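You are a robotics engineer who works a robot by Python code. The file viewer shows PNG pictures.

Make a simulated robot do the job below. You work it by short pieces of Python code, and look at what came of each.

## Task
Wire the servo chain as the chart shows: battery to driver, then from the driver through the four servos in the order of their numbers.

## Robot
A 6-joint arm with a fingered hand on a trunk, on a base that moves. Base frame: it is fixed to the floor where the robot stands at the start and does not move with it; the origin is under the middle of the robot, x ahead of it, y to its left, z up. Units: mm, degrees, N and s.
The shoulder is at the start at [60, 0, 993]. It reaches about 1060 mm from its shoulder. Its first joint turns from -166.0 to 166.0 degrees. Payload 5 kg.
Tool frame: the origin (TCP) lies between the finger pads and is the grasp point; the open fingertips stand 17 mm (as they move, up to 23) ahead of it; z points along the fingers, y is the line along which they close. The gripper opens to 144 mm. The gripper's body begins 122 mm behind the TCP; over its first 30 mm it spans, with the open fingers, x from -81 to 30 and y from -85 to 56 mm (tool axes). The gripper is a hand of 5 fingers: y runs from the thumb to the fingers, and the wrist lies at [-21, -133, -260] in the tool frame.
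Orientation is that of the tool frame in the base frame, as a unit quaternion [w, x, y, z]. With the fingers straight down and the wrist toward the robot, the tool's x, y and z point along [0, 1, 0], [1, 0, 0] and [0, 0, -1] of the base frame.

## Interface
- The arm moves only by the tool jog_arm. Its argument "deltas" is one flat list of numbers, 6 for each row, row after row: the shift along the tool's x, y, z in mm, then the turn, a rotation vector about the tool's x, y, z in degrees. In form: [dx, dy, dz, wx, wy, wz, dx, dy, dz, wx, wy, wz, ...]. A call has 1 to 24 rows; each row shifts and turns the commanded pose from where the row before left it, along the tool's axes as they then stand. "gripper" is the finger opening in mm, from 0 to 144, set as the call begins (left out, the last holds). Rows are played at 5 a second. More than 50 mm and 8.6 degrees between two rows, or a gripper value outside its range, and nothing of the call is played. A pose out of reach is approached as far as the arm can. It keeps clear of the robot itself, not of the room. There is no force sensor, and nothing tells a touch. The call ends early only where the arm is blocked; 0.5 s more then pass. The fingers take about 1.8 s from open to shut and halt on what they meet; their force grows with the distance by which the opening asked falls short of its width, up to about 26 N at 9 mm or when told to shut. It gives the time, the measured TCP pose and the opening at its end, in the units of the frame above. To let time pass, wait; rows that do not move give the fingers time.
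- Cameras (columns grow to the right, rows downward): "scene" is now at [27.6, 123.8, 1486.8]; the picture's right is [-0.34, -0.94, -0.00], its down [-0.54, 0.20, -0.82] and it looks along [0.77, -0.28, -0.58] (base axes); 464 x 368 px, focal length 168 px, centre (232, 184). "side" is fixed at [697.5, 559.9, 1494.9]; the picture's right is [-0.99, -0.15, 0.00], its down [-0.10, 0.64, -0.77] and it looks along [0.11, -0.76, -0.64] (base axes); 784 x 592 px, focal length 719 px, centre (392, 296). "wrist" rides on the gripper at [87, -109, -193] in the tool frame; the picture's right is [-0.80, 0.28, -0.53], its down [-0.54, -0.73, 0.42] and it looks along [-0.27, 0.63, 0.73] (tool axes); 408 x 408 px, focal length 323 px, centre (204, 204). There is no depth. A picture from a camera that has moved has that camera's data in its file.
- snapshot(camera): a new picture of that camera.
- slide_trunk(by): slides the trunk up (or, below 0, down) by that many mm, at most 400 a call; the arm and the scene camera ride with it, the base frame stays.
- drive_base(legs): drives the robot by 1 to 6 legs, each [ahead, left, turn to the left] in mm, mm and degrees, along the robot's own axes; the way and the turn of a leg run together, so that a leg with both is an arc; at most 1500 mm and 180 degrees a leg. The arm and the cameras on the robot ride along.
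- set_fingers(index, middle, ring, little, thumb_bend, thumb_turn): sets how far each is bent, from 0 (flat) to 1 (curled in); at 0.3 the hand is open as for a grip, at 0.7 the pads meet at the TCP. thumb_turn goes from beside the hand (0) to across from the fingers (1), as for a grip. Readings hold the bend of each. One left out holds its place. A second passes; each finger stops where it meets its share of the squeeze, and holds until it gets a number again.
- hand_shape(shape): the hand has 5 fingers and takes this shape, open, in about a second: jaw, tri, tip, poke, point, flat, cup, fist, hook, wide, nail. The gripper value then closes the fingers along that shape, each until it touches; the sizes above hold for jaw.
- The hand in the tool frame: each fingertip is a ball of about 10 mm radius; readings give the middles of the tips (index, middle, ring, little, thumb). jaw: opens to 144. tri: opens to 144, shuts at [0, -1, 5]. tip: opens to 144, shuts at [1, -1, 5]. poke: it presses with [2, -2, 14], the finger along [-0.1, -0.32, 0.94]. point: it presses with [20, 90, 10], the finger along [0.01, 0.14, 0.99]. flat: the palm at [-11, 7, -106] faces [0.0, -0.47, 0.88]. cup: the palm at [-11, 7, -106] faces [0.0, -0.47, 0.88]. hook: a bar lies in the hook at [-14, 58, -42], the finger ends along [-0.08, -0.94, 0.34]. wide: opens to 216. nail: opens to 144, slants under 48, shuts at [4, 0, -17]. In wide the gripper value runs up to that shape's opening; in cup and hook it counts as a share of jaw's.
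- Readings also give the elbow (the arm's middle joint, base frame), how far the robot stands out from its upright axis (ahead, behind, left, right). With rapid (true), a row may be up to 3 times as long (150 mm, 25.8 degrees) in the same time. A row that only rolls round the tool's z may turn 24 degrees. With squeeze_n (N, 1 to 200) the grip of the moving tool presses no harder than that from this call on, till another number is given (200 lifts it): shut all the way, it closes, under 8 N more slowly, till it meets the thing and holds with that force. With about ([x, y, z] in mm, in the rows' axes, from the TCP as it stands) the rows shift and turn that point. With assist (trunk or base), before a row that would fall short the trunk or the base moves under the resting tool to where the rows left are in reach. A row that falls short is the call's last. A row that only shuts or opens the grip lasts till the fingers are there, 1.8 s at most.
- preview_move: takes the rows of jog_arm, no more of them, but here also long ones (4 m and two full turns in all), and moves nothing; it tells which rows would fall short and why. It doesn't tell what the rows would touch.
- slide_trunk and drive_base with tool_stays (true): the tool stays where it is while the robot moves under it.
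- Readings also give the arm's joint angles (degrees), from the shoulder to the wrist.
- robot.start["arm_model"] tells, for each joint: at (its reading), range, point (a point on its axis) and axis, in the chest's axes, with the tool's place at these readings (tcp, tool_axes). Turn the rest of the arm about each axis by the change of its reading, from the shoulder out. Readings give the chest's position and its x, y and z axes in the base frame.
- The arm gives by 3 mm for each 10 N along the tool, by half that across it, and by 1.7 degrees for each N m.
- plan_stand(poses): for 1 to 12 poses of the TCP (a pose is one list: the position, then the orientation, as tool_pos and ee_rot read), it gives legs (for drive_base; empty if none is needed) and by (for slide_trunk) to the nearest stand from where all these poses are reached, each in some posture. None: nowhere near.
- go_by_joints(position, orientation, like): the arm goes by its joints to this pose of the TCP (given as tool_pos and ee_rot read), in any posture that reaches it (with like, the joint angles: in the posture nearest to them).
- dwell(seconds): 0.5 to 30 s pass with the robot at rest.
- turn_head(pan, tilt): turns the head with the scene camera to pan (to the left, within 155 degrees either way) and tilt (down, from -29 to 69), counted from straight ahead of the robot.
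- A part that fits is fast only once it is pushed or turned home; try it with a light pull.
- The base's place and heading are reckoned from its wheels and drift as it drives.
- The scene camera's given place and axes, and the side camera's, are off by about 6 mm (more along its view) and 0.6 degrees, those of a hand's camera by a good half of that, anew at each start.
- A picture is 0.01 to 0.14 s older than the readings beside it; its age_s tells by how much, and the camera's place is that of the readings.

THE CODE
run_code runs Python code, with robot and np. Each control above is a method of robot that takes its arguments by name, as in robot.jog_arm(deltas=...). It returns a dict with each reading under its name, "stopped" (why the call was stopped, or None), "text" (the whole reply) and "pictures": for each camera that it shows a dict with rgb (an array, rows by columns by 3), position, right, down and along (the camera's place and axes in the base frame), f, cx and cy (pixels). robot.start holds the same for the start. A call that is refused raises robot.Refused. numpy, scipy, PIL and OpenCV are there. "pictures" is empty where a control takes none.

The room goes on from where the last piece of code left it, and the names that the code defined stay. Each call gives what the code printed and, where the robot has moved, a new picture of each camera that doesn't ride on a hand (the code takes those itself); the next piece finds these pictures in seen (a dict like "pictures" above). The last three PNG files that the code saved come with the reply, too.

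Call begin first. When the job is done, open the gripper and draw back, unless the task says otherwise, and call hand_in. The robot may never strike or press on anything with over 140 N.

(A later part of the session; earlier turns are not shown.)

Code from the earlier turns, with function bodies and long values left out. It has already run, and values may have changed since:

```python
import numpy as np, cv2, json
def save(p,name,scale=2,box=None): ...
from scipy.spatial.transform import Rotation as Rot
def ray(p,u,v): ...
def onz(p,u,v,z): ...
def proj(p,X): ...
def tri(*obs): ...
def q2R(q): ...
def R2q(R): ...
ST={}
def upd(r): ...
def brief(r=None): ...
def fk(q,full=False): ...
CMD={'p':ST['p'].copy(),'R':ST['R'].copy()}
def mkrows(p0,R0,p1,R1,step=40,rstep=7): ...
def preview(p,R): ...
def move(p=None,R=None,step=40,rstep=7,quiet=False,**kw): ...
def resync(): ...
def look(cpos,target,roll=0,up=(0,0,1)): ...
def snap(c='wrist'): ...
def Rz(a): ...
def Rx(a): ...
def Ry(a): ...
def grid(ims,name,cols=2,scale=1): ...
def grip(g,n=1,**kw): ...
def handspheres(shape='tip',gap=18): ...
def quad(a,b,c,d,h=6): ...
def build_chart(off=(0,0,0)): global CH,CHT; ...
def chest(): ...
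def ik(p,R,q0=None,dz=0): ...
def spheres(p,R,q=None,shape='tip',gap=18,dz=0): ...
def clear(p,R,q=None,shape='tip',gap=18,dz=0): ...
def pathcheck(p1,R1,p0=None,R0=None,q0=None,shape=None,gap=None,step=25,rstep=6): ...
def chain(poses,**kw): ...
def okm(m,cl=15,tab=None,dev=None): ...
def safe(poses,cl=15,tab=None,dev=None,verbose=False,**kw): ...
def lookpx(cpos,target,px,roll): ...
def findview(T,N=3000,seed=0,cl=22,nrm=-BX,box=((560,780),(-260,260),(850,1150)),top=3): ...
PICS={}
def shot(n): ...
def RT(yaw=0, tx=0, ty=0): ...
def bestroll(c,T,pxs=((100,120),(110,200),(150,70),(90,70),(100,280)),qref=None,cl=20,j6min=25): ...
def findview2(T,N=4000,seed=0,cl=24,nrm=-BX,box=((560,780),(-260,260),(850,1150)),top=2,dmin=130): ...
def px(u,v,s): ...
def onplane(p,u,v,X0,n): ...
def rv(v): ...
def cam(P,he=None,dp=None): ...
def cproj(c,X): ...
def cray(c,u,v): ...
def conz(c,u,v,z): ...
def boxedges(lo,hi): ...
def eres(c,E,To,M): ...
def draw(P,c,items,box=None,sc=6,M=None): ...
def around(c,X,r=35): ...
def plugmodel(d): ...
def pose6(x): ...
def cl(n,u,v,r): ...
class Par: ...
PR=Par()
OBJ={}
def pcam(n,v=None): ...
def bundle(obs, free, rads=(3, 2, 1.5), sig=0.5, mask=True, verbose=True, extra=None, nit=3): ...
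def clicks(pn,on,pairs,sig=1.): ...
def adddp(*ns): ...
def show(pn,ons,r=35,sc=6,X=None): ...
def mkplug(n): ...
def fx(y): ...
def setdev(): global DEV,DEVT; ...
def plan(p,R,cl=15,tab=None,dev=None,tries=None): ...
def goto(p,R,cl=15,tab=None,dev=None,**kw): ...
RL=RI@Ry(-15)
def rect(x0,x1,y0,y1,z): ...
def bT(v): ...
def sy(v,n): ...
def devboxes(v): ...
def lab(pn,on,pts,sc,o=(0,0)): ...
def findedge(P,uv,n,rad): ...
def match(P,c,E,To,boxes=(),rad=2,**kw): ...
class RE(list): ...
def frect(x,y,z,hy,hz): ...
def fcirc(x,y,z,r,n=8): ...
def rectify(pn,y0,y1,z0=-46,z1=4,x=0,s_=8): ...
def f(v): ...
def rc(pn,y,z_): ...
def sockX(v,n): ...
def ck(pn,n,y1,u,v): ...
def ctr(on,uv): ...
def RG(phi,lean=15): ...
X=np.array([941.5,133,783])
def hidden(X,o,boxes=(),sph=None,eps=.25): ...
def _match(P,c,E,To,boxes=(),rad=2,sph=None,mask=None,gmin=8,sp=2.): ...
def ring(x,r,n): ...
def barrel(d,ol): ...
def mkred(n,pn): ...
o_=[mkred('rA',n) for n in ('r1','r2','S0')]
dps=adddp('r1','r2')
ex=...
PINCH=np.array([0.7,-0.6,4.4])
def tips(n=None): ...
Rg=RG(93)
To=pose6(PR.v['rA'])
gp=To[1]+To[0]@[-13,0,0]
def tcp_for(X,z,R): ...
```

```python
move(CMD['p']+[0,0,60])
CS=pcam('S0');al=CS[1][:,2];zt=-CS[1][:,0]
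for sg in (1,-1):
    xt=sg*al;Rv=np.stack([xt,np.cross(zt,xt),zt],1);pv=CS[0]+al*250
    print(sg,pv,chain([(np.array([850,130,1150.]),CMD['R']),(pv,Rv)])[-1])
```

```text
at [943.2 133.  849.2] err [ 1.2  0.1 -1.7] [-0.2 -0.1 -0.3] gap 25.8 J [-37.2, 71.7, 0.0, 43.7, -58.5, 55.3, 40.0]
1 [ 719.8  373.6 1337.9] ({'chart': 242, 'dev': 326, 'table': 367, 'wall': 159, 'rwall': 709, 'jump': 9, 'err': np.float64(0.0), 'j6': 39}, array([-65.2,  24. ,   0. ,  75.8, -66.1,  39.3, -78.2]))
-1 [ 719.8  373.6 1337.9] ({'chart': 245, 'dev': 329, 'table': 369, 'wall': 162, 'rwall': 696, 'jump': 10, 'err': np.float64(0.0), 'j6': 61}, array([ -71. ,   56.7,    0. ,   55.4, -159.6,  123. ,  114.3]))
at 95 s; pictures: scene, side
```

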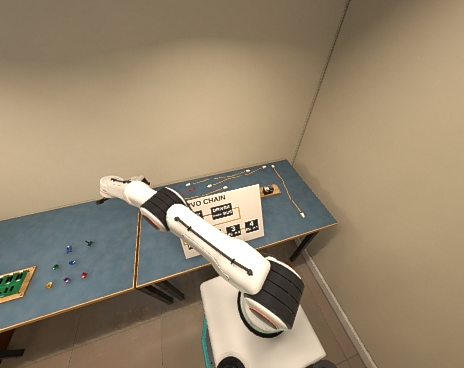

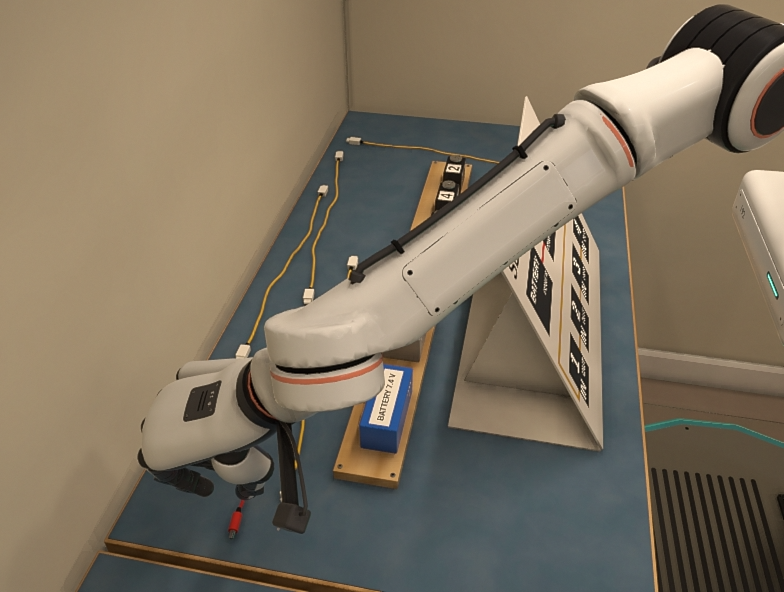

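```python
xt=al;Rv=np.stack([xt,np.cross(zt,xt),zt],1);pv=CS[0]+al*250
move([850,130,1150.],quiet=True);_=preview(pv,Rv)
ok=move(pv,Rv)
def prof(n,sc=8):
    P=snap('side');PICS[n]=P;c=cam(P,None,PR.v['dp_S0'])
    yy,zz=np.meshgrid(np.arange(-65,65,1/sc),np.arange(-45,25,1/sc))
    X=np.stack([np.zeros_like(yy),yy,zz],-1)@ST['R'].T+ST['p'];uv=(cproj(c,X)-.5).astype(np.float32)
    im=cv2.remap(P['rgb'],uv[...,0],uv[...,1],cv2.INTER_CUBIC);im=(255*(im/255.)**.6).astype(np.uint8)
    for y in range(-60,61,10):
        for z_ in range(-40,21,10): cv2.circle(im,(int((y+65)*sc),int((z_+45)*sc)),2,(0,255,0) if (y or z_) else (255,0,0),-1)
    for t_ in tips(): cv2.circle(im,(int((t_[1]+65)*sc),int((t_[2]+45)*sc)),int(10*sc),(255,255,0),1)
    print(n,ST['r']['finger_gap'],tips().tolist(),ST['r']['bend']);return im
if ok:
    ims=[]
    grip(12);ims.append(prof('tip12',6))
    grip(26);ims.append(prof('tip26',6))
    upd(robot.hand_shape(shape='nail'));grip(26);ims.append(prof('nail26',6))
    grip(12);ims.append(prof('nail12',6))
    grid(ims,'a.png',2)
```

```text
at [ 849.6  132.8 1148.6] err [-0.4  2.8 -1.4] [-0.1 -0.1 -0. ] gap 28.4 J [-41.9, 38.5, 0.0, 59.7, -58.1, 74.8, 24.5]
every row is in reach
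fingertips at the last pose, as now bent (base frame): [[724.0, 391.0, 1320.0], [653.0, 371.0, 1349.0], [639.0, 386.0, 1367.0], [628.0, 395.0, 1377.0], [726.0, 360.0, 1357.0]]
at [ 718.2  375.6 1337.4] err [-1.6  2.  -0.5] [-0.2 -0.  -0.3] gap 28.4 J [-65.2, 24.5, 0.0, 75.0, -65.9, 40.0, -78.8]
tip12 13.6 [[1.3, 12.7, 4.9], [0.5, -15.8, 2.9]] [0.69, 0.93, 0.95, 0.97, 0.66, 1.0]
tip26 26.7 [[0.5, 21.5, 5.2], [-0.7, -24.1, 3.4]] [0.63, 0.93, 0.95, 0.96, 0.63, 1.0]
nail26 26.3 [[3.0, 23.0, -16.0], [3.5, -25.0, -18.2]] [0.72, 0.93, 0.95, 0.96, 0.48, 1.0]
nail12 11.3 [[5.6, 12.7, -17.4], [2.8, -15.6, -19.0]] [0.74, 0.94, 0.96, 0.97, 0.52, 1.0]
at 109 s; pictures: scene, side, a.png
```

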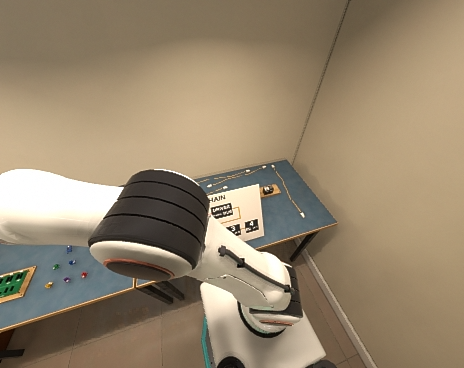

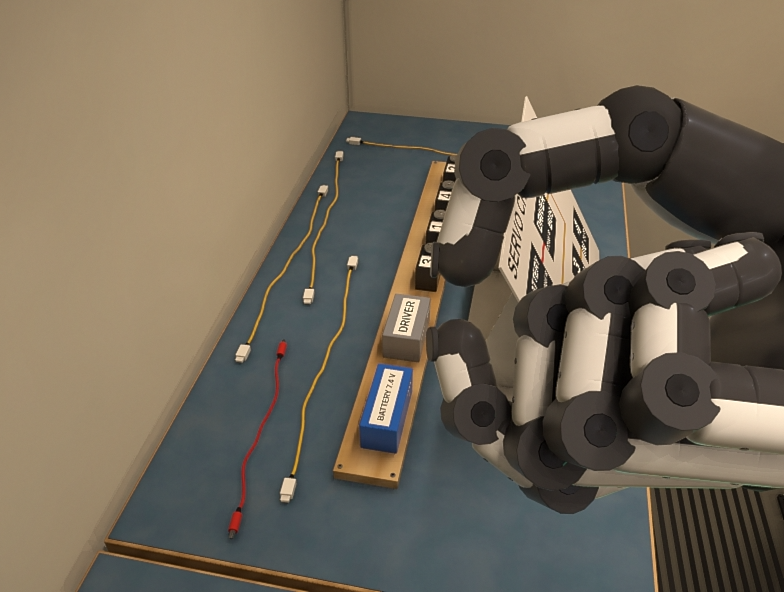

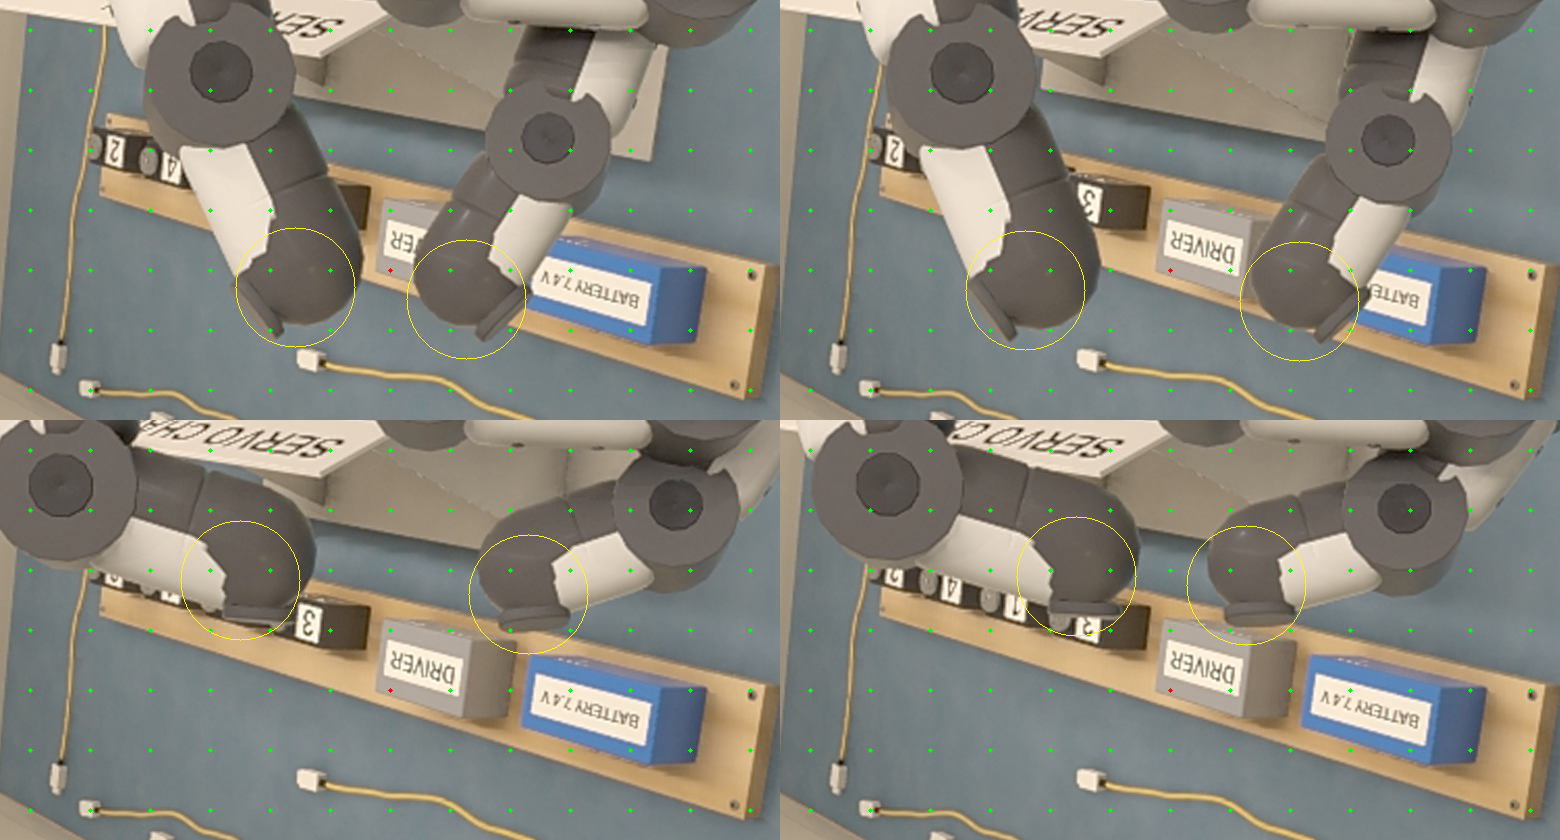

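```python
upd(robot.hand_shape(shape='tip'));grip(26)
move([850,130,1150.],Rg,quiet=True)
PR.s['rA'][2]=20
def redE(E): return E[:2]+E[4:44]
def mkred(n,pn):
    def f(v):
        To=pose6(v[n]);E,bx=barrel(v['redd'],To[0].T@(pcam(pn,v)[0]-To[1]));return redE(E),To,bx
    OBJ[n+'@'+pn]=([n,'redd'],f);return (pn,n+'@'+pn)
goto([925,75,850],RG(120,0),cl=15);shot('r3')
goto([945,110,840],RG(93),cl=15);shot('r4')
PR.s['redd'][:]=[2,2,.01,.01];PR.m['redd'][:]=PR.v['redd']
o_=[mkred('rA',n) for n in ('r1','r2','r3','r4','t793','S0')];dps=adddp('r1','r2','r3','r4','t793')
_=bundle(o_,['rA','redd']+dps,rads=(3,2,1.5),verbose=2)
# board and table height from the board's edges
PR.add('brd',[-11,68,-56,693,-41,-59],4)
def f(v):
    x0,x1,y0,y1,zt_,zb=v['brd'];b=((x0,y0-33,zb),(x1,y1-33,zt_));return boxedges(*b),bT(v),[b]+devboxes(v)
OBJ['brd']=(['board','brd'],f)
grid([show(n,['brd'],None,1.5) for n in ('s2a','bata','i_s2','s1a')],'a.png',2)
```

```text
at [926.   76.6 850.4] err [1.  1.6 0.4] [-0.1 -0.2 -0.3] gap 23.5 J [-23.7, 55.4, 0.0, 74.5, 11.8, 15.6, -24.3]
at [945.7 111.4 840.4] err [0.7 1.4 0.4] [ 0.   0.2 -0.6] gap 23.5 J [-35.6, 70.0, 0.0, 48.5, -59.1, 51.8, 42.7]
n 278 med|r| 0.16
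rA [939.71, 146.36, 785.07, 94.32, -0.13, -0.0] +- [0.29, 0.37, 0.68, 0.43, 0.67, 0.01]
redd [21.94, 10.51, 9.0, 5.3] +- [0.17, 0.09, 0.01, 0.01]
dp_r1 [-0.57, 0.24, -0.41, 0.01, 0.06, 0.01] +- [0.31, 0.27, 0.41, 0.15, 0.14, 0.15]
dp_r2 [1.55, -0.29, 0.58, 0.01, -0.12, -0.08] +- [0.23, 0.26, 0.44, 0.15, 0.15, 0.15]
dp_r3 [0.4, -0.73, 0.14, -0.06, -0.04, -0.06] +- [0.34, 0.43, 0.45, 0.15, 0.14, 0.14]
dp_r4 [0.88, 0.68, 0.11, 0.05, -0.08, -0.03] +- [0.28, 0.27, 0.41, 0.15, 0.15, 0.15]
dp_t793 [1.32, -0.12, 0.95, 0.02, -0.02, -0.01] +- [0.31, 0.31, 0.39, 0.15, 0.15, 0.15]
at 122 s; pictures: scene, side, a.png
```

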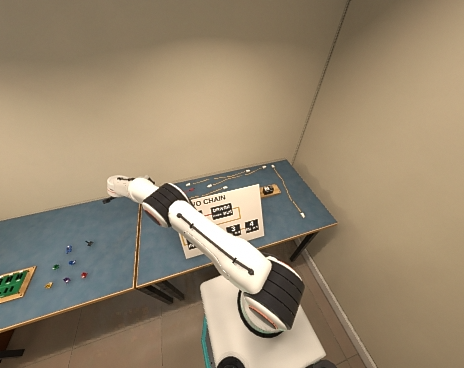

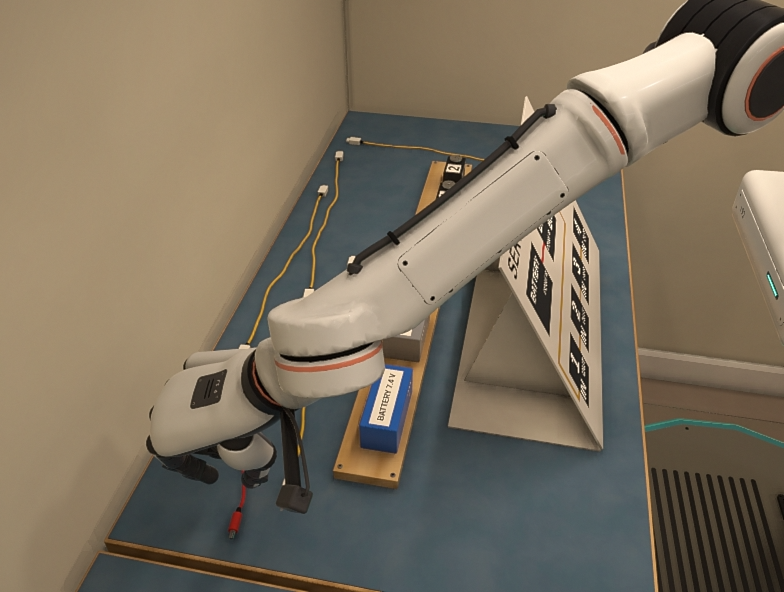

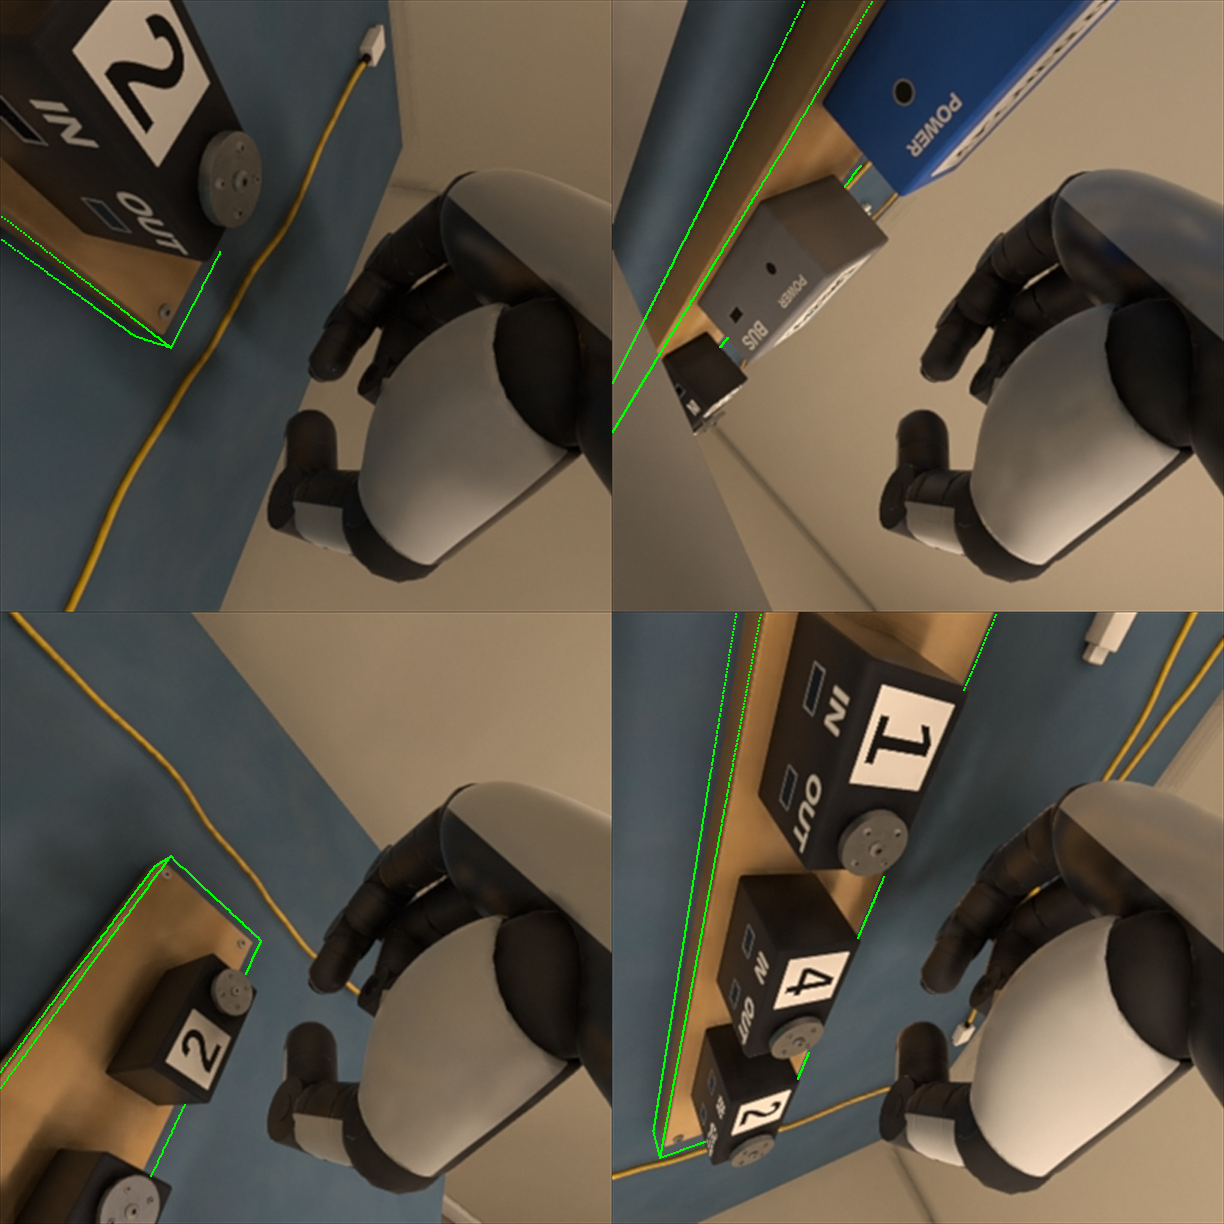

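```python
ZT=780.
def fingsph(P,pad=1.):
    t_=P['tips'];S=[]
    for f in np.linspace(0,1,6):
        S.append(np.r_[t_[1]+f*np.array([0,-15,-32]),10.5+2*f+pad]);S.append(np.r_[t_[0]+f*np.array([0,13,-23]),9+1.5*f+pad])
    for f in np.linspace(0,1,5): S.append(np.r_[t_[1]+[0,-15,-32]+f*np.array([0,-15,-40]),13+3*f+pad])
    S=np.array(S);S[:,:3]=S[:,:3]@P['tR'].T+P['tp'];return S
_shot=shot
def shot(n):
    P=_shot(n);P['tips']=tips();P['gap']=ST['r']['finger_gap']
    if ST['r']['shape']=='tip':
        P['sph']=fingsph(P);P['mask']=MASK2
    PR.add('dp_'+n,np.zeros(6),[.7,.7,.7,.15,.15,.15]);return P
MASK2=np.zeros((408,408),np.uint8)
cv2.fillPoly(MASK2,[np.array([(408,140),(340,108),(298,116),(240,180),(215,215),(250,235),(228,290),(228,345),(260,358),(350,330),(408,350)])],1)
Rg=RG(94);To=pose6(PR.v['rA']);gp=To[1]+To[0]@[-13,0,0]
move(tcp_for(gp,803,Rg),Rg,quiet=True);move(tcp_for(gp,793,Rg),Rg,step=4)
r=grip(0,n=3,squeeze_n=15);print(r['finger_gap'],tips().tolist(),ST['p'])
shot('g0')
move(CMD['p']+[0,0,12],step=4);shot('g1');print(tips().tolist())
upd(robot.dwell(seconds=3));shot('g2');print(ST['r']['finger_gap'])
grid([PICS[n]['rgb'][225:315,150:240] for n in ('g0','g1','g2')],'a.png',3,6)
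```

```text
at [941.1 134.9 797.9] err [-0.2  1.   0.5] [ 0.1 -0.2 -0.4] gap 23.6 J [-37.2, 76.7, 0.0, 41.8, -59.7, 51.8, 43.6]
1.7 [[1.8, 10.0, 6.2], [0.2, -13.1, 3.8]] [941.5 134.8 798. ]
at [940.2 135.2 808.8] err [-1.1  1.3 -0.6] [ 0.  -0.2 -0.3] gap 0.0 J [-37.3, 75.4, 0.0, 42.8, -59.5, 52.1, 43.2]
[[2.2, 5.9, 5.7], [-0.1, -9.0, 3.9]]
0.0
at 129 s; pictures: scene, side, a.png
```

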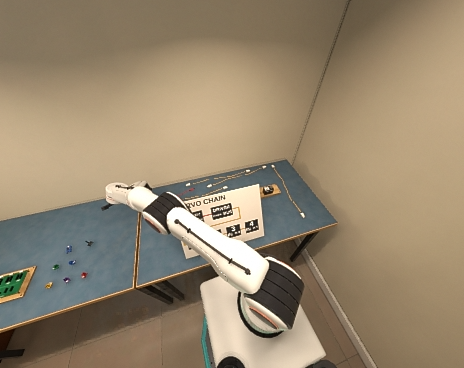

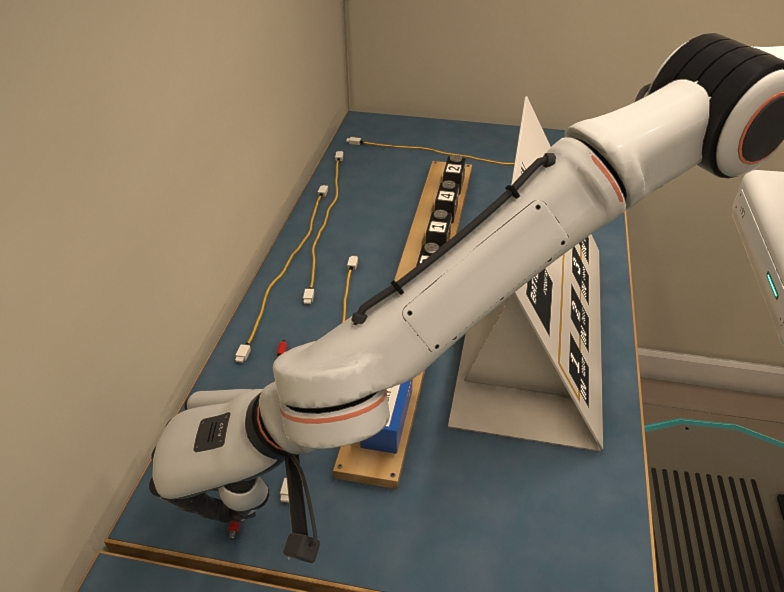

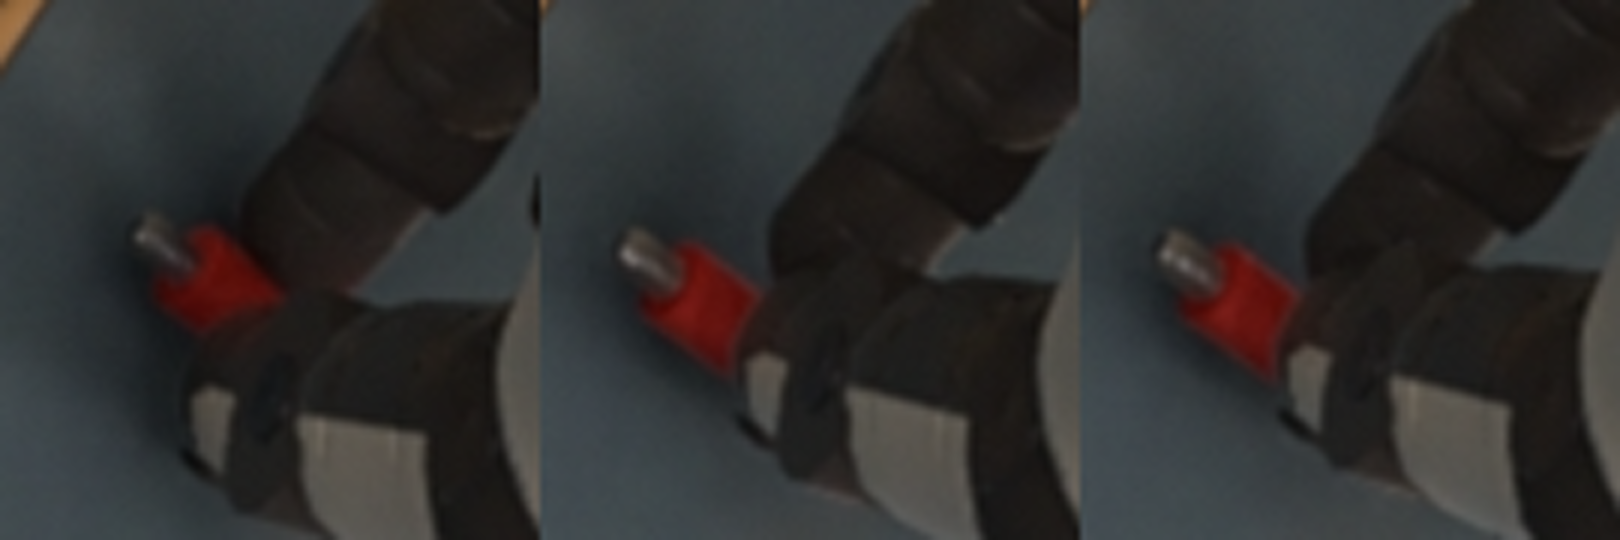

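```python
move(CMD['p']+[0,0,15],quiet=True,gripper=30.)
upd(robot.hand_shape(shape='nail'));grip(22)
PINCHN=np.array([3.5,-1,-17.4])
def fingsph(P,pad=1.):
    t_=P['tips'];S=[];nail=P['shape']=='nail'
    dt=np.array([0,-32,-13]) if nail else np.array([0,-15,-32]);di=np.array([0,26,-8]) if nail else np.array([0,13,-23])
    for f in np.linspace(0,1,6):
        S.append(np.r_[t_[1]+f*dt,10.5+2*f+pad]);S.append(np.r_[t_[0]+f*di,9+1.5*f+pad])
    for f in np.linspace(0,1,5): S.append(np.r_[t_[1]+dt+f*(np.array([0,-8,-45]) if nail else np.array([0,-15,-40])),13+3*f+pad])
    S=np.array(S);S[:,:3]=S[:,:3]@P['tR'].T+P['tp'];return S
def shot(n):
    P=_shot(n);P['tips']=tips();P['gap']=ST['r']['finger_gap'];P['shape']=ST['r']['shape']
    P['sph']=fingsph(P);P['mask']=MASK2
    PR.add('dp_'+n,np.zeros(6),[.7,.7,.7,.15,.15,.15]);return P
shot('r5');PR.s['rA'][:]=[5,5,.01,10,.01,.01];PR.v['rA'][2]=785.3;PR.v['rA'][4]=0;PR.m['rA'][:]=PR.v['rA']
o_=[mkred('rA','r5')];_=bundle(o_,['rA'],rads=(4,2,1.5))
To=pose6(PR.v['rA']);gp=To[1]+To[0]@[-13,0,0];Rg=RG(PR.v['rA'][3],15)
def tcpn(X,z,R): return np.array([X[0],X[1],z])-R@PINCHN
move(tcpn(gp,800,Rg),Rg)
for z_ in (793,791.5,790):
    move(tcpn(gp,z_,Rg),Rg,step=4);print('  ball z',(ST['p']+ST['R']@PINCHN)[2].round(1),tips().tolist())
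shot('g0');save(draw(PICS['g0'],pcam('g0'),[],(150,225,260,335),6),'a.png',1)
```

```text
n 50 med|r| 0.12
rA [937.66, 146.55, 785.3, 95.75, -0.0, 0.0] +- [0.16, 0.14, 0.01, 0.67, 0.01, 0.01]
at [941.5 126.7 783.9] err [ 0.8  0.8 -0.2] [-0.2 -0.  -0.2] gap 22.0 J [-36.6, 76.6, 0.0, 44.3, -60.0, 48.3, 44.6]
at [939.6 127.3 776.7] err [-1.1  1.4 -0.4] [-0.2 -0.  -0.3] gap 22.0 J [-36.6, 77.4, 0.0, 43.7, -60.1, 48.1, 45.0]
  ball z 792.6 [[4.6, 21.2, -16.3], [2.6, -23.2, -17.4]]
at [941.9 126.7 776.3] err [1.2 0.8 0.7] [-0.2 -0.2 -0.2] gap 22.6 J [-36.6, 77.5, 0.0, 43.7, -60.2, 48.0, 45.1]
  ball z 792.2 [[4.6, 21.2, -16.3], [2.6, -23.2, -17.4]]
at [942.1 126.8 776.1] err [1.4 0.9 2. ] [-0.1 -0.1 -0.2] gap 22.8 J [-36.6, 77.7, 0.0, 43.4, -60.1, 48.1, 45.0]
  ball z 792.0 [[4.6, 21.2, -16.3], [2.6, -23.2, -17.4]]
at 136 s; pictures: scene, side, a.png
```

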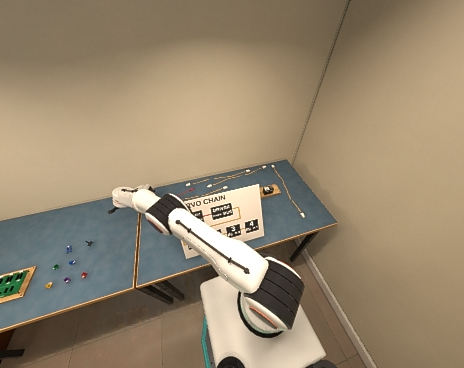

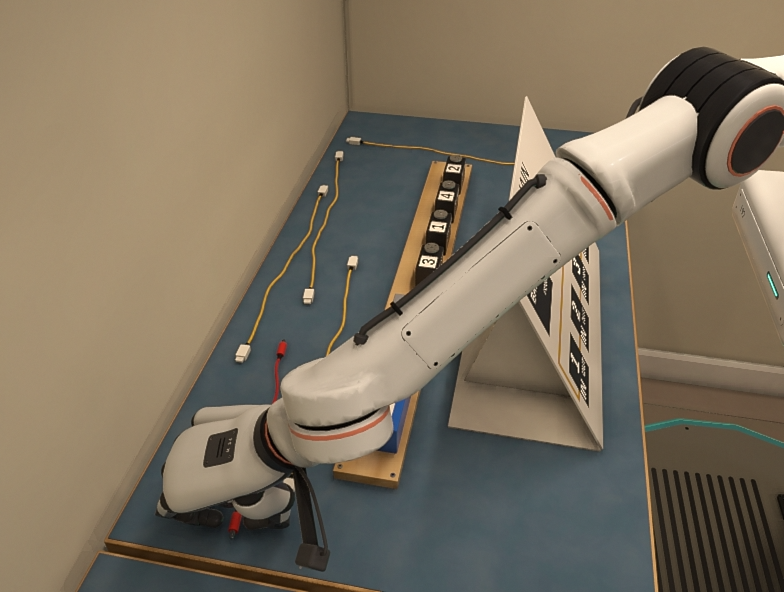

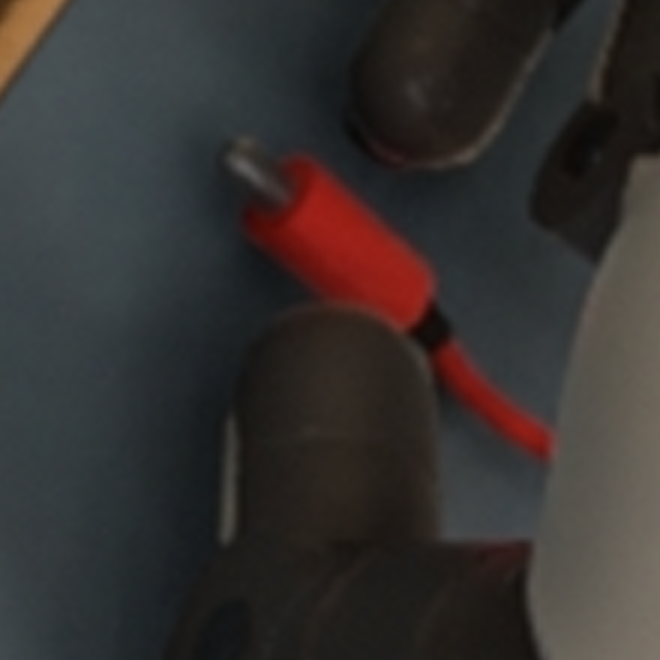

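```python
r=grip(0,n=1,squeeze_n=5);print(r['finger_gap'],tips().tolist(),ST['p'])
shot('g0')
move(CMD['p']+[0,0,16],step=8);shot('g1');print(tips().tolist())
upd(robot.dwell(seconds=3));shot('g2');print(ST['r']['finger_gap'])
grid([PICS[n]['rgb'][225:315,160:250] for n in ('g0','g1','g2')],'a.png',3,6)
```

```text
13.3 [[4.0, 16.1, -15.9], [3.9, -16.7, -18.3]] [942.1 127.5 777.1]
at [942.  126.7 789.9] err [ 1.3  0.8 -0.2] [-0.2  0.  -0. ] gap 4.6 J [-36.6, 75.7, 0.0, 45.1, -59.9, 48.4, 44.6]
[[4.1, 9.4, -15.7], [2.2, -15.3, -18.2]]
4.6
at 141 s; pictures: scene, side, a.png
```

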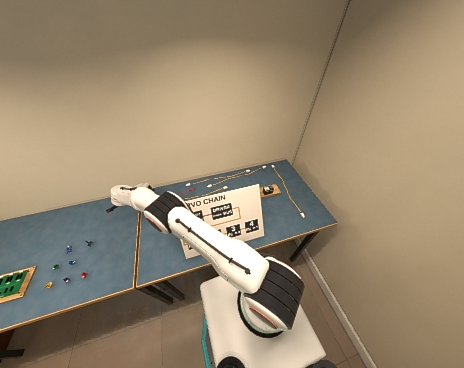

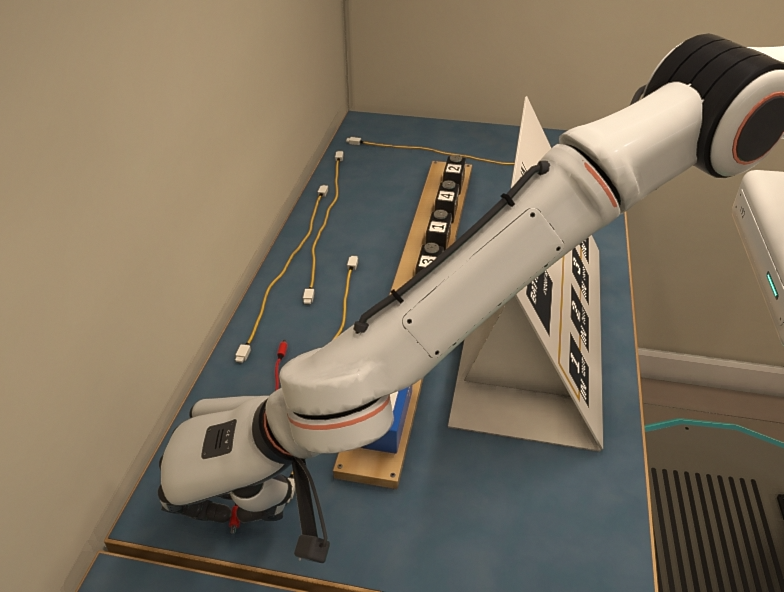

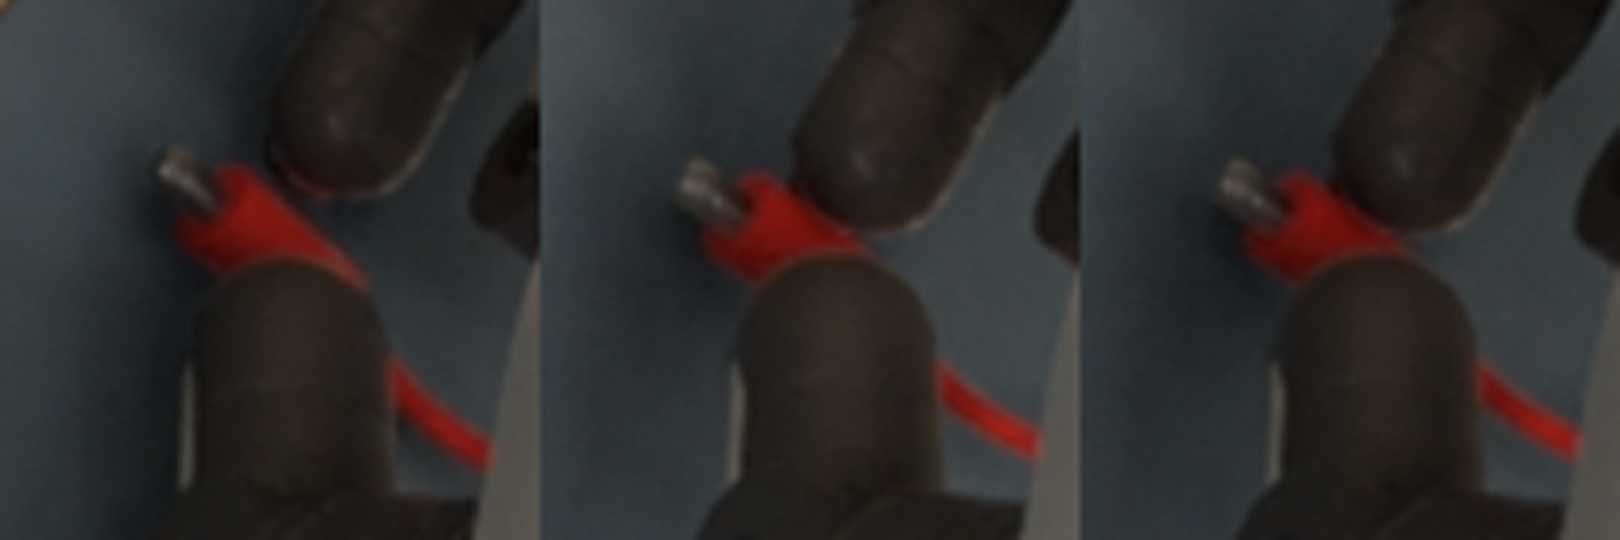

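```python
def ballz(): return (ST['p']+ST['R']@PINCHN)[2]
move(tcpn(gp,793.5,Rg),Rg,step=5)
grip(20);shot('r6')
PR.m['rA'][:]=PR.v['rA'];_=bundle([mkred('rA','r6')],['rA'],rads=(4,2,1.5))
To=pose6(PR.v['rA']);gp=To[1]+To[0]@[-13,0,0];Rg=RG(PR.v['rA'][3],15)
move(tcpn(gp,796,Rg),Rg,step=5,quiet=True);move(tcpn(gp,791.6,Rg),Rg,step=3);print(ballz())
for i in range(3):
    r=grip(0,n=3,squeeze_n=5);print(r['finger_gap'],tips().tolist(),ST['p'])
shot('g0')
move(CMD['p']+[0,0,16],step=4);shot('g1');print(tips().tolist())
r=grip(0,n=5,squeeze_n=10);shot('g2');print(r['finger_gap'],tips().tolist())
grid([PICS[n]['rgb'][225:315,160:250] for n in ('g0','g1','g2')],'a.png',3,6)
```

```text
at [940.7 125.6 777.2] err [-0.  -0.3 -0.4] [-0.2  0.  -0. ] gap 4.6 J [-36.5, 77.3, 0.0, 43.8, -60.1, 48.1, 44.9]
n 40 med|r| 0.20
rA [937.19, 145.72, 785.3, 98.84, 0.0, 0.0] +- [0.21, 0.18, 0.01, 0.88, 0.01, 0.01]
at [942.  127.5 777.2] err [0.6 2.3 1.5] [-0.2  0.  -0.3] gap 21.1 J [-36.1, 76.2, 0.0, 46.1, -59.6, 44.7, 44.2]
793.0704235941766
4.0 [[5.4, 11.0, -16.0], [3.1, -16.2, -18.2]] [941.8 127.8 777.4]
4.0 [[5.4, 11.0, -16.0], [3.1, -16.2, -18.2]] [941.8 127.7 777.3]
4.0 [[5.4, 11.0, -16.0], [3.1, -16.2, -18.2]] [941.8 127.7 777.3]
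at [941.2 126.  791.7] err [-0.2  0.8  0. ] [-0.2  0.1 -0.3] gap 3.7 J [-36.1, 74.1, 0.0, 47.9, -59.4, 44.9, 43.7]
[[5.4, 11.0, -16.0], [3.1, -16.2, -18.2]]
2.7 [[5.4, 11.0, -16.0], [2.7, -15.7, -17.2]]
at 151 s; pictures: scene, side, a.png
```

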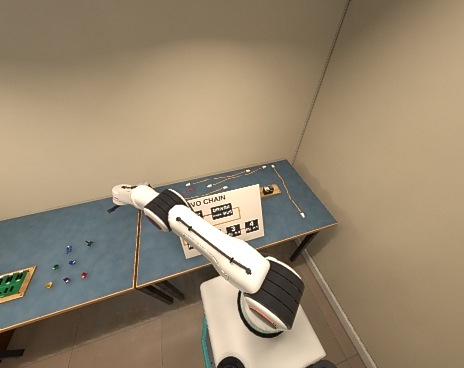

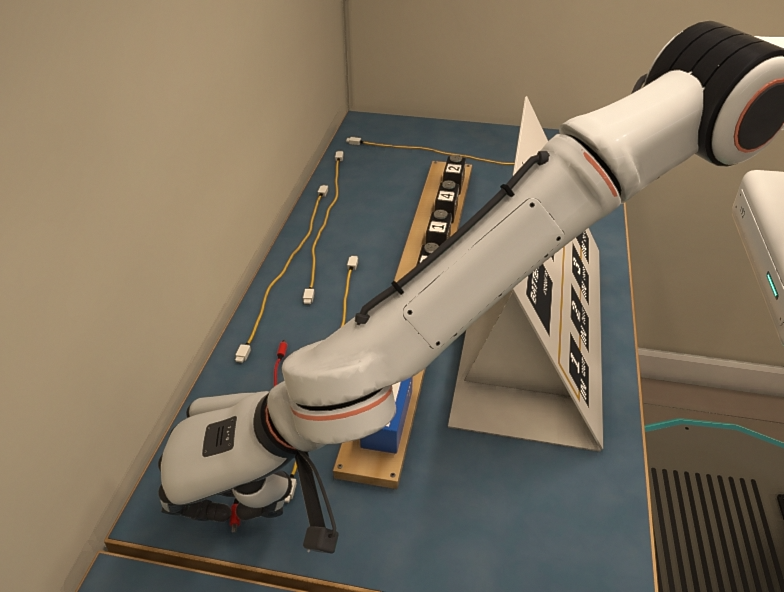

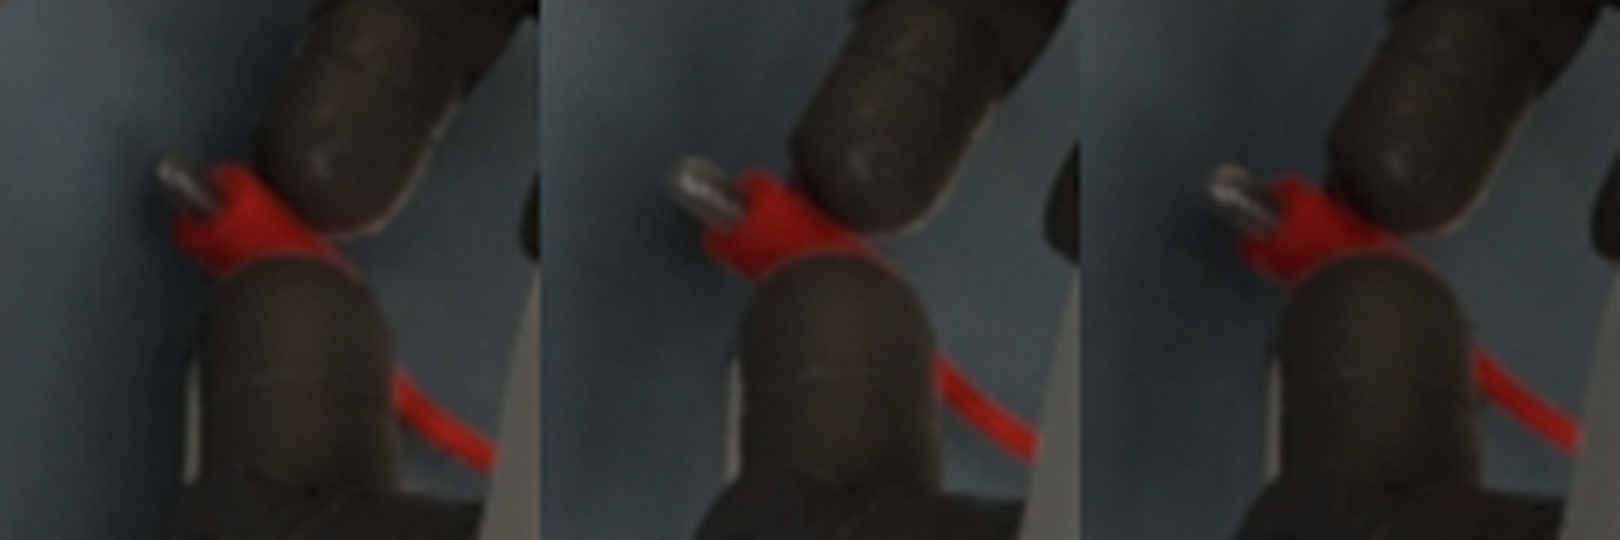

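```python
RLEV=Ry(-15).T   # tool -> level frame: R_tool=R_level@Ry(-lean)
def toolT(pn,v=None):
    v=v or PR.v;P=PICS[pn];d=v.get('dp_'+pn,np.zeros(6));return rv(d[3:])@P['tR'],P['tp']+d[:3]
def handT(x,lean=15):
    # x: plug pose in a level frame at the TCP (x nose, y left, z up)
    Rl=Ry(-lean).T@np.diag([1.,-1,-1]);R,t=pose6(x);return Rl@R,Rl@t
def mkheld(n,pn,kind,hp=None):
    hp=hp or pn
    def f(v):
        Rt,t=toolT(hp,v);Rh,th=handT(v[n]);To=(Rt@Rh,Rt@th+t)
        if kind=='red':
            E,bx=barrel(v['redd'],To[0].T@(pcam(pn,v)[0]-To[1]));return redE(E),To,bx
        E,bx=plugmodel(v['plugd']);return E,To,bx
    OBJ[n+'@'+pn]=([n,'dp_'+hp] if hp!=pn else [n],f);return (pn,n+'@'+pn)
def tohand(To,pn):
    Rt,t=toolT(pn);Rl=Ry(-15).T@np.diag([1.,-1,-1]);M=(Rt@Rl).T
    a=Rot.from_matrix(M@To[0]).as_euler('ZYX',degrees=True);return np.r_[M@(To[1]-t),a]
def showred(pn,o,r=25,sc=9):
    E,To,bx=OBJ[o][1](PR.v);c=pcam(pn);E,bx=barrel(PR.v['redd'],To[0].T@(c[0]-To[1]))
    return draw(PICS[pn],c,[(E,To,bx,(0,255,0))],around(c,To[1],r),sc)
PR.m['rA'][:]=PR.v['rA'];_=bundle([mkred('rA','g0')],['rA'],rads=(3,2,1.5))
h0=tohand(pose6(PR.v['rA']),'g0');print('in hand at grasp',h0)
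ims=[showred('g0','rA@g0')]
for pn in ('g1','g2'):
    PR.add('held',h0,[1,.3,3,2,8,.01]);o=mkheld('held',pn,'red');_=bundle([o],['held'],rads=(2.5,1.5,1.5));ims.append(showred(*o))
grid(ims,'a.png',3)
Rg=CMD['R']
safe([(np.array([945,60,930.]),Rg),(np.array([940,-40,1060.]),Rg),(np.array([900,0,1130.]),Rg)],step=20)
shot('g3');PR.add('held',h0,[1,.3,3,2,8,.01]);o=mkheld('held','g3','red');_=bundle([o],['held'],rads=(3,2,1.5));ims.append(showred(*o));grid(ims,'a.png',4)
```

```text
n 27 med|r| 0.17
rA [935.19, 147.27, 785.3, 99.64, 0.0, 0.0] +- [0.24, 0.33, 0.01, 1.74, 0.01, 0.01]
in hand at grasp [20.3  3.6  8.1  1.  -0.3 -0.2]
n 22 med|r| 0.16
held [19.39, 3.74, 7.39, 1.69, 3.75, -0.16] +- [0.54, 0.29, 0.46, 1.85, 3.39, 0.01]
n 20 med|r| 0.34
held [19.46, 3.74, 6.84, 1.48, 1.92, -0.16] +- [0.6, 0.29, 0.51, 1.88, 3.54, 0.01]
at [ 899.1    1.  1129.7] err [-0.9  1.  -0.3] [-0.3 -0.  -0.2] gap 3.1 J [-29.1, 30.1, 0.0, 75.7, -48.3, 54.6, 18.2]
n 31 med|r| 0.13
held [20.32, 3.63, 6.67, 2.33, 6.18, -0.16] +- [0.37, 0.28, 0.46, 1.41, 2.16, 0.01]
at 157 s; pictures: scene, side, a.png
```

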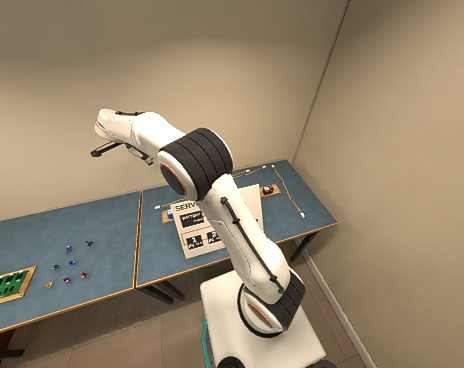

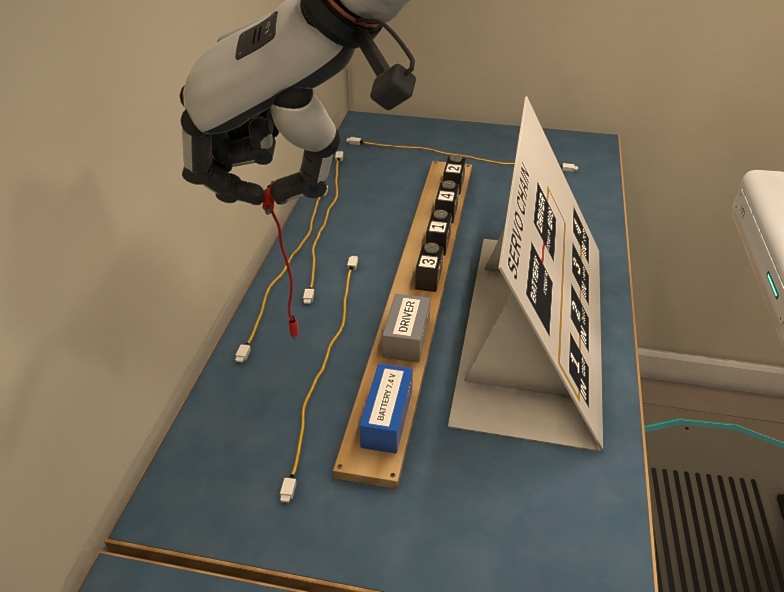

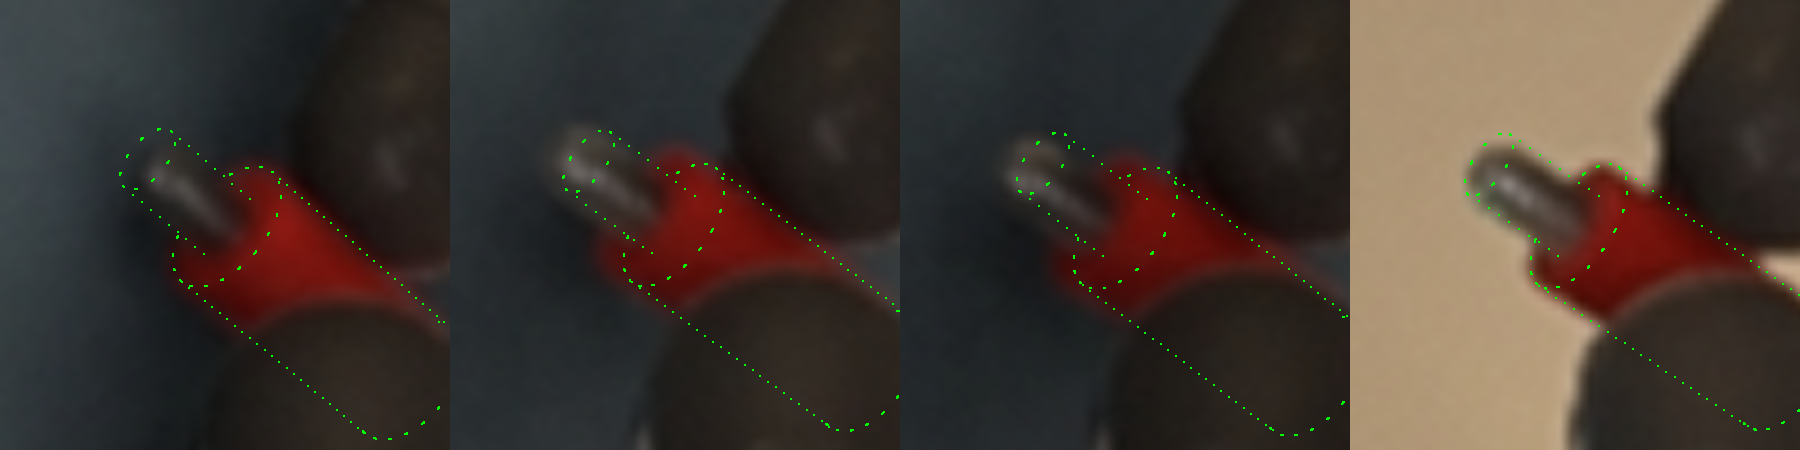

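```python
def sshot(n):
    P=snap('side');PICS[n]=P;PR.v['dp_'+n]=PR.v['dp_S0'];return P
def pcam(n,v=None):
    v=v or PR.v;P=PICS[n]
    return cam(P,v['he'],v['dp_S0'] if P['rgb'].shape[1]==784 else v.get('dp_'+n))
def both(n):
    P=shot(n);Q=snap('side');PICS['S'+n]=Q;Q['sph']=P['sph'];return P,Q
both('m0')
for n,(p,R) in dict(m1=([830,190,1160],RG(150)),m2=([800,200,1160],RG(45))).items():
    if safe([(np.array(p,float),R)],step=20,rstep=5): upd(robot.dwell(seconds=1));both(n)
ims=[]
for n in ('m0','m1','m2'):
    o=mkheld('held',n,'red');ims.append(showred(*o,r=22,sc=9))
for n in ('m0','m1','m2'):
    o=mkheld('held','S'+n,'red',n);ims.append(showred(*o,r=22,sc=9))
grid(ims,'a.png',3)
```

```text
at [ 829.8  191.1 1160.1] err [-0.2  1.1  0.1] [-0.2 -0.1 -0.3] gap 3.0 J [-36.6, 30.5, 0.0, 70.8, -7.8, 45.8, -42.6]
{'chart': 259, 'dev': 357, 'table': 389, 'wall': 176, 'rwall': 679, 'jump': 13, 'err': np.float64(34.8), 'j6': 45} [-49.7  65.6   0.   11.8 -90.4 135.4  27.1]
NOT MOVED
Traceback (most recent call last):
  File "code43", line 13, in <module>
    o=mkheld('held',n,'red');ims.append(showred(*o,r=22,sc=9))
                                        ~~~~~~~^^^^^^^^^^^^^^
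  File "code42", line 19, in showred
    E,To,bx=OBJ[o][1](PR.v);c=pcam(pn);E,bx=barrel(PR.v['redd'],To[0].T@(c[0]-To[1]))
            ~~~~~~~~~^^^^^^
  File "code42", line 10, in f
    Rt,t=toolT(hp,v);Rh,th=handT(v[n]);To=(Rt@Rh,Rt@th+t)
         ~~~~~^^^^^^
  File "code42", line 3, in toolT
    v=v or PR.v;P=PICS[pn];d=v.get('dp_'+pn,np.zeros(6));return rv(d[3:])@P['tR'],P['tp']+d[:3]
                  ~~~~^^^^
KeyError: 'm2'
at 162 s; pictures: scene, side
```

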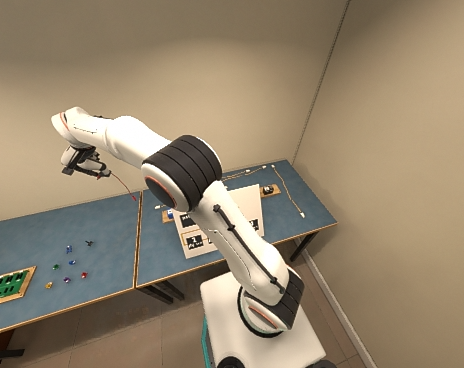

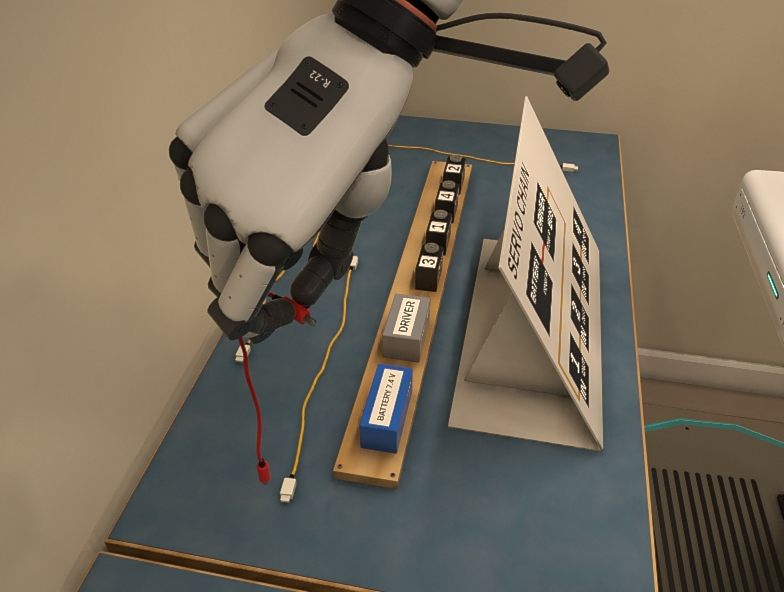

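```python
if safe([(np.array([790,130,1130.]),RG(60))],step=20,rstep=5): upd(robot.dwell(seconds=1));both('m2')
ims=[]
for n in ('m0','m1','m2'):
    o=mkheld('held',n,'red');ims.append(showred(*o,r=22,sc=9))
for n in ('m0','m1','m2'):
    o=mkheld('held','S'+n,'red',n);ims.append(showred(*o,r=22,sc=9))
grid(ims,'a.png',3)
```

```text
at [ 790.   132.4 1130.6] err [0.  2.4 0.6] [ 0.2 -0.3 -0.4] gap 2.3 J [-46.9, 46.8, 0.0, 48.7, -74.1, 108.5, 39.7]
at 168 s; pictures: scene, side, a.png
```

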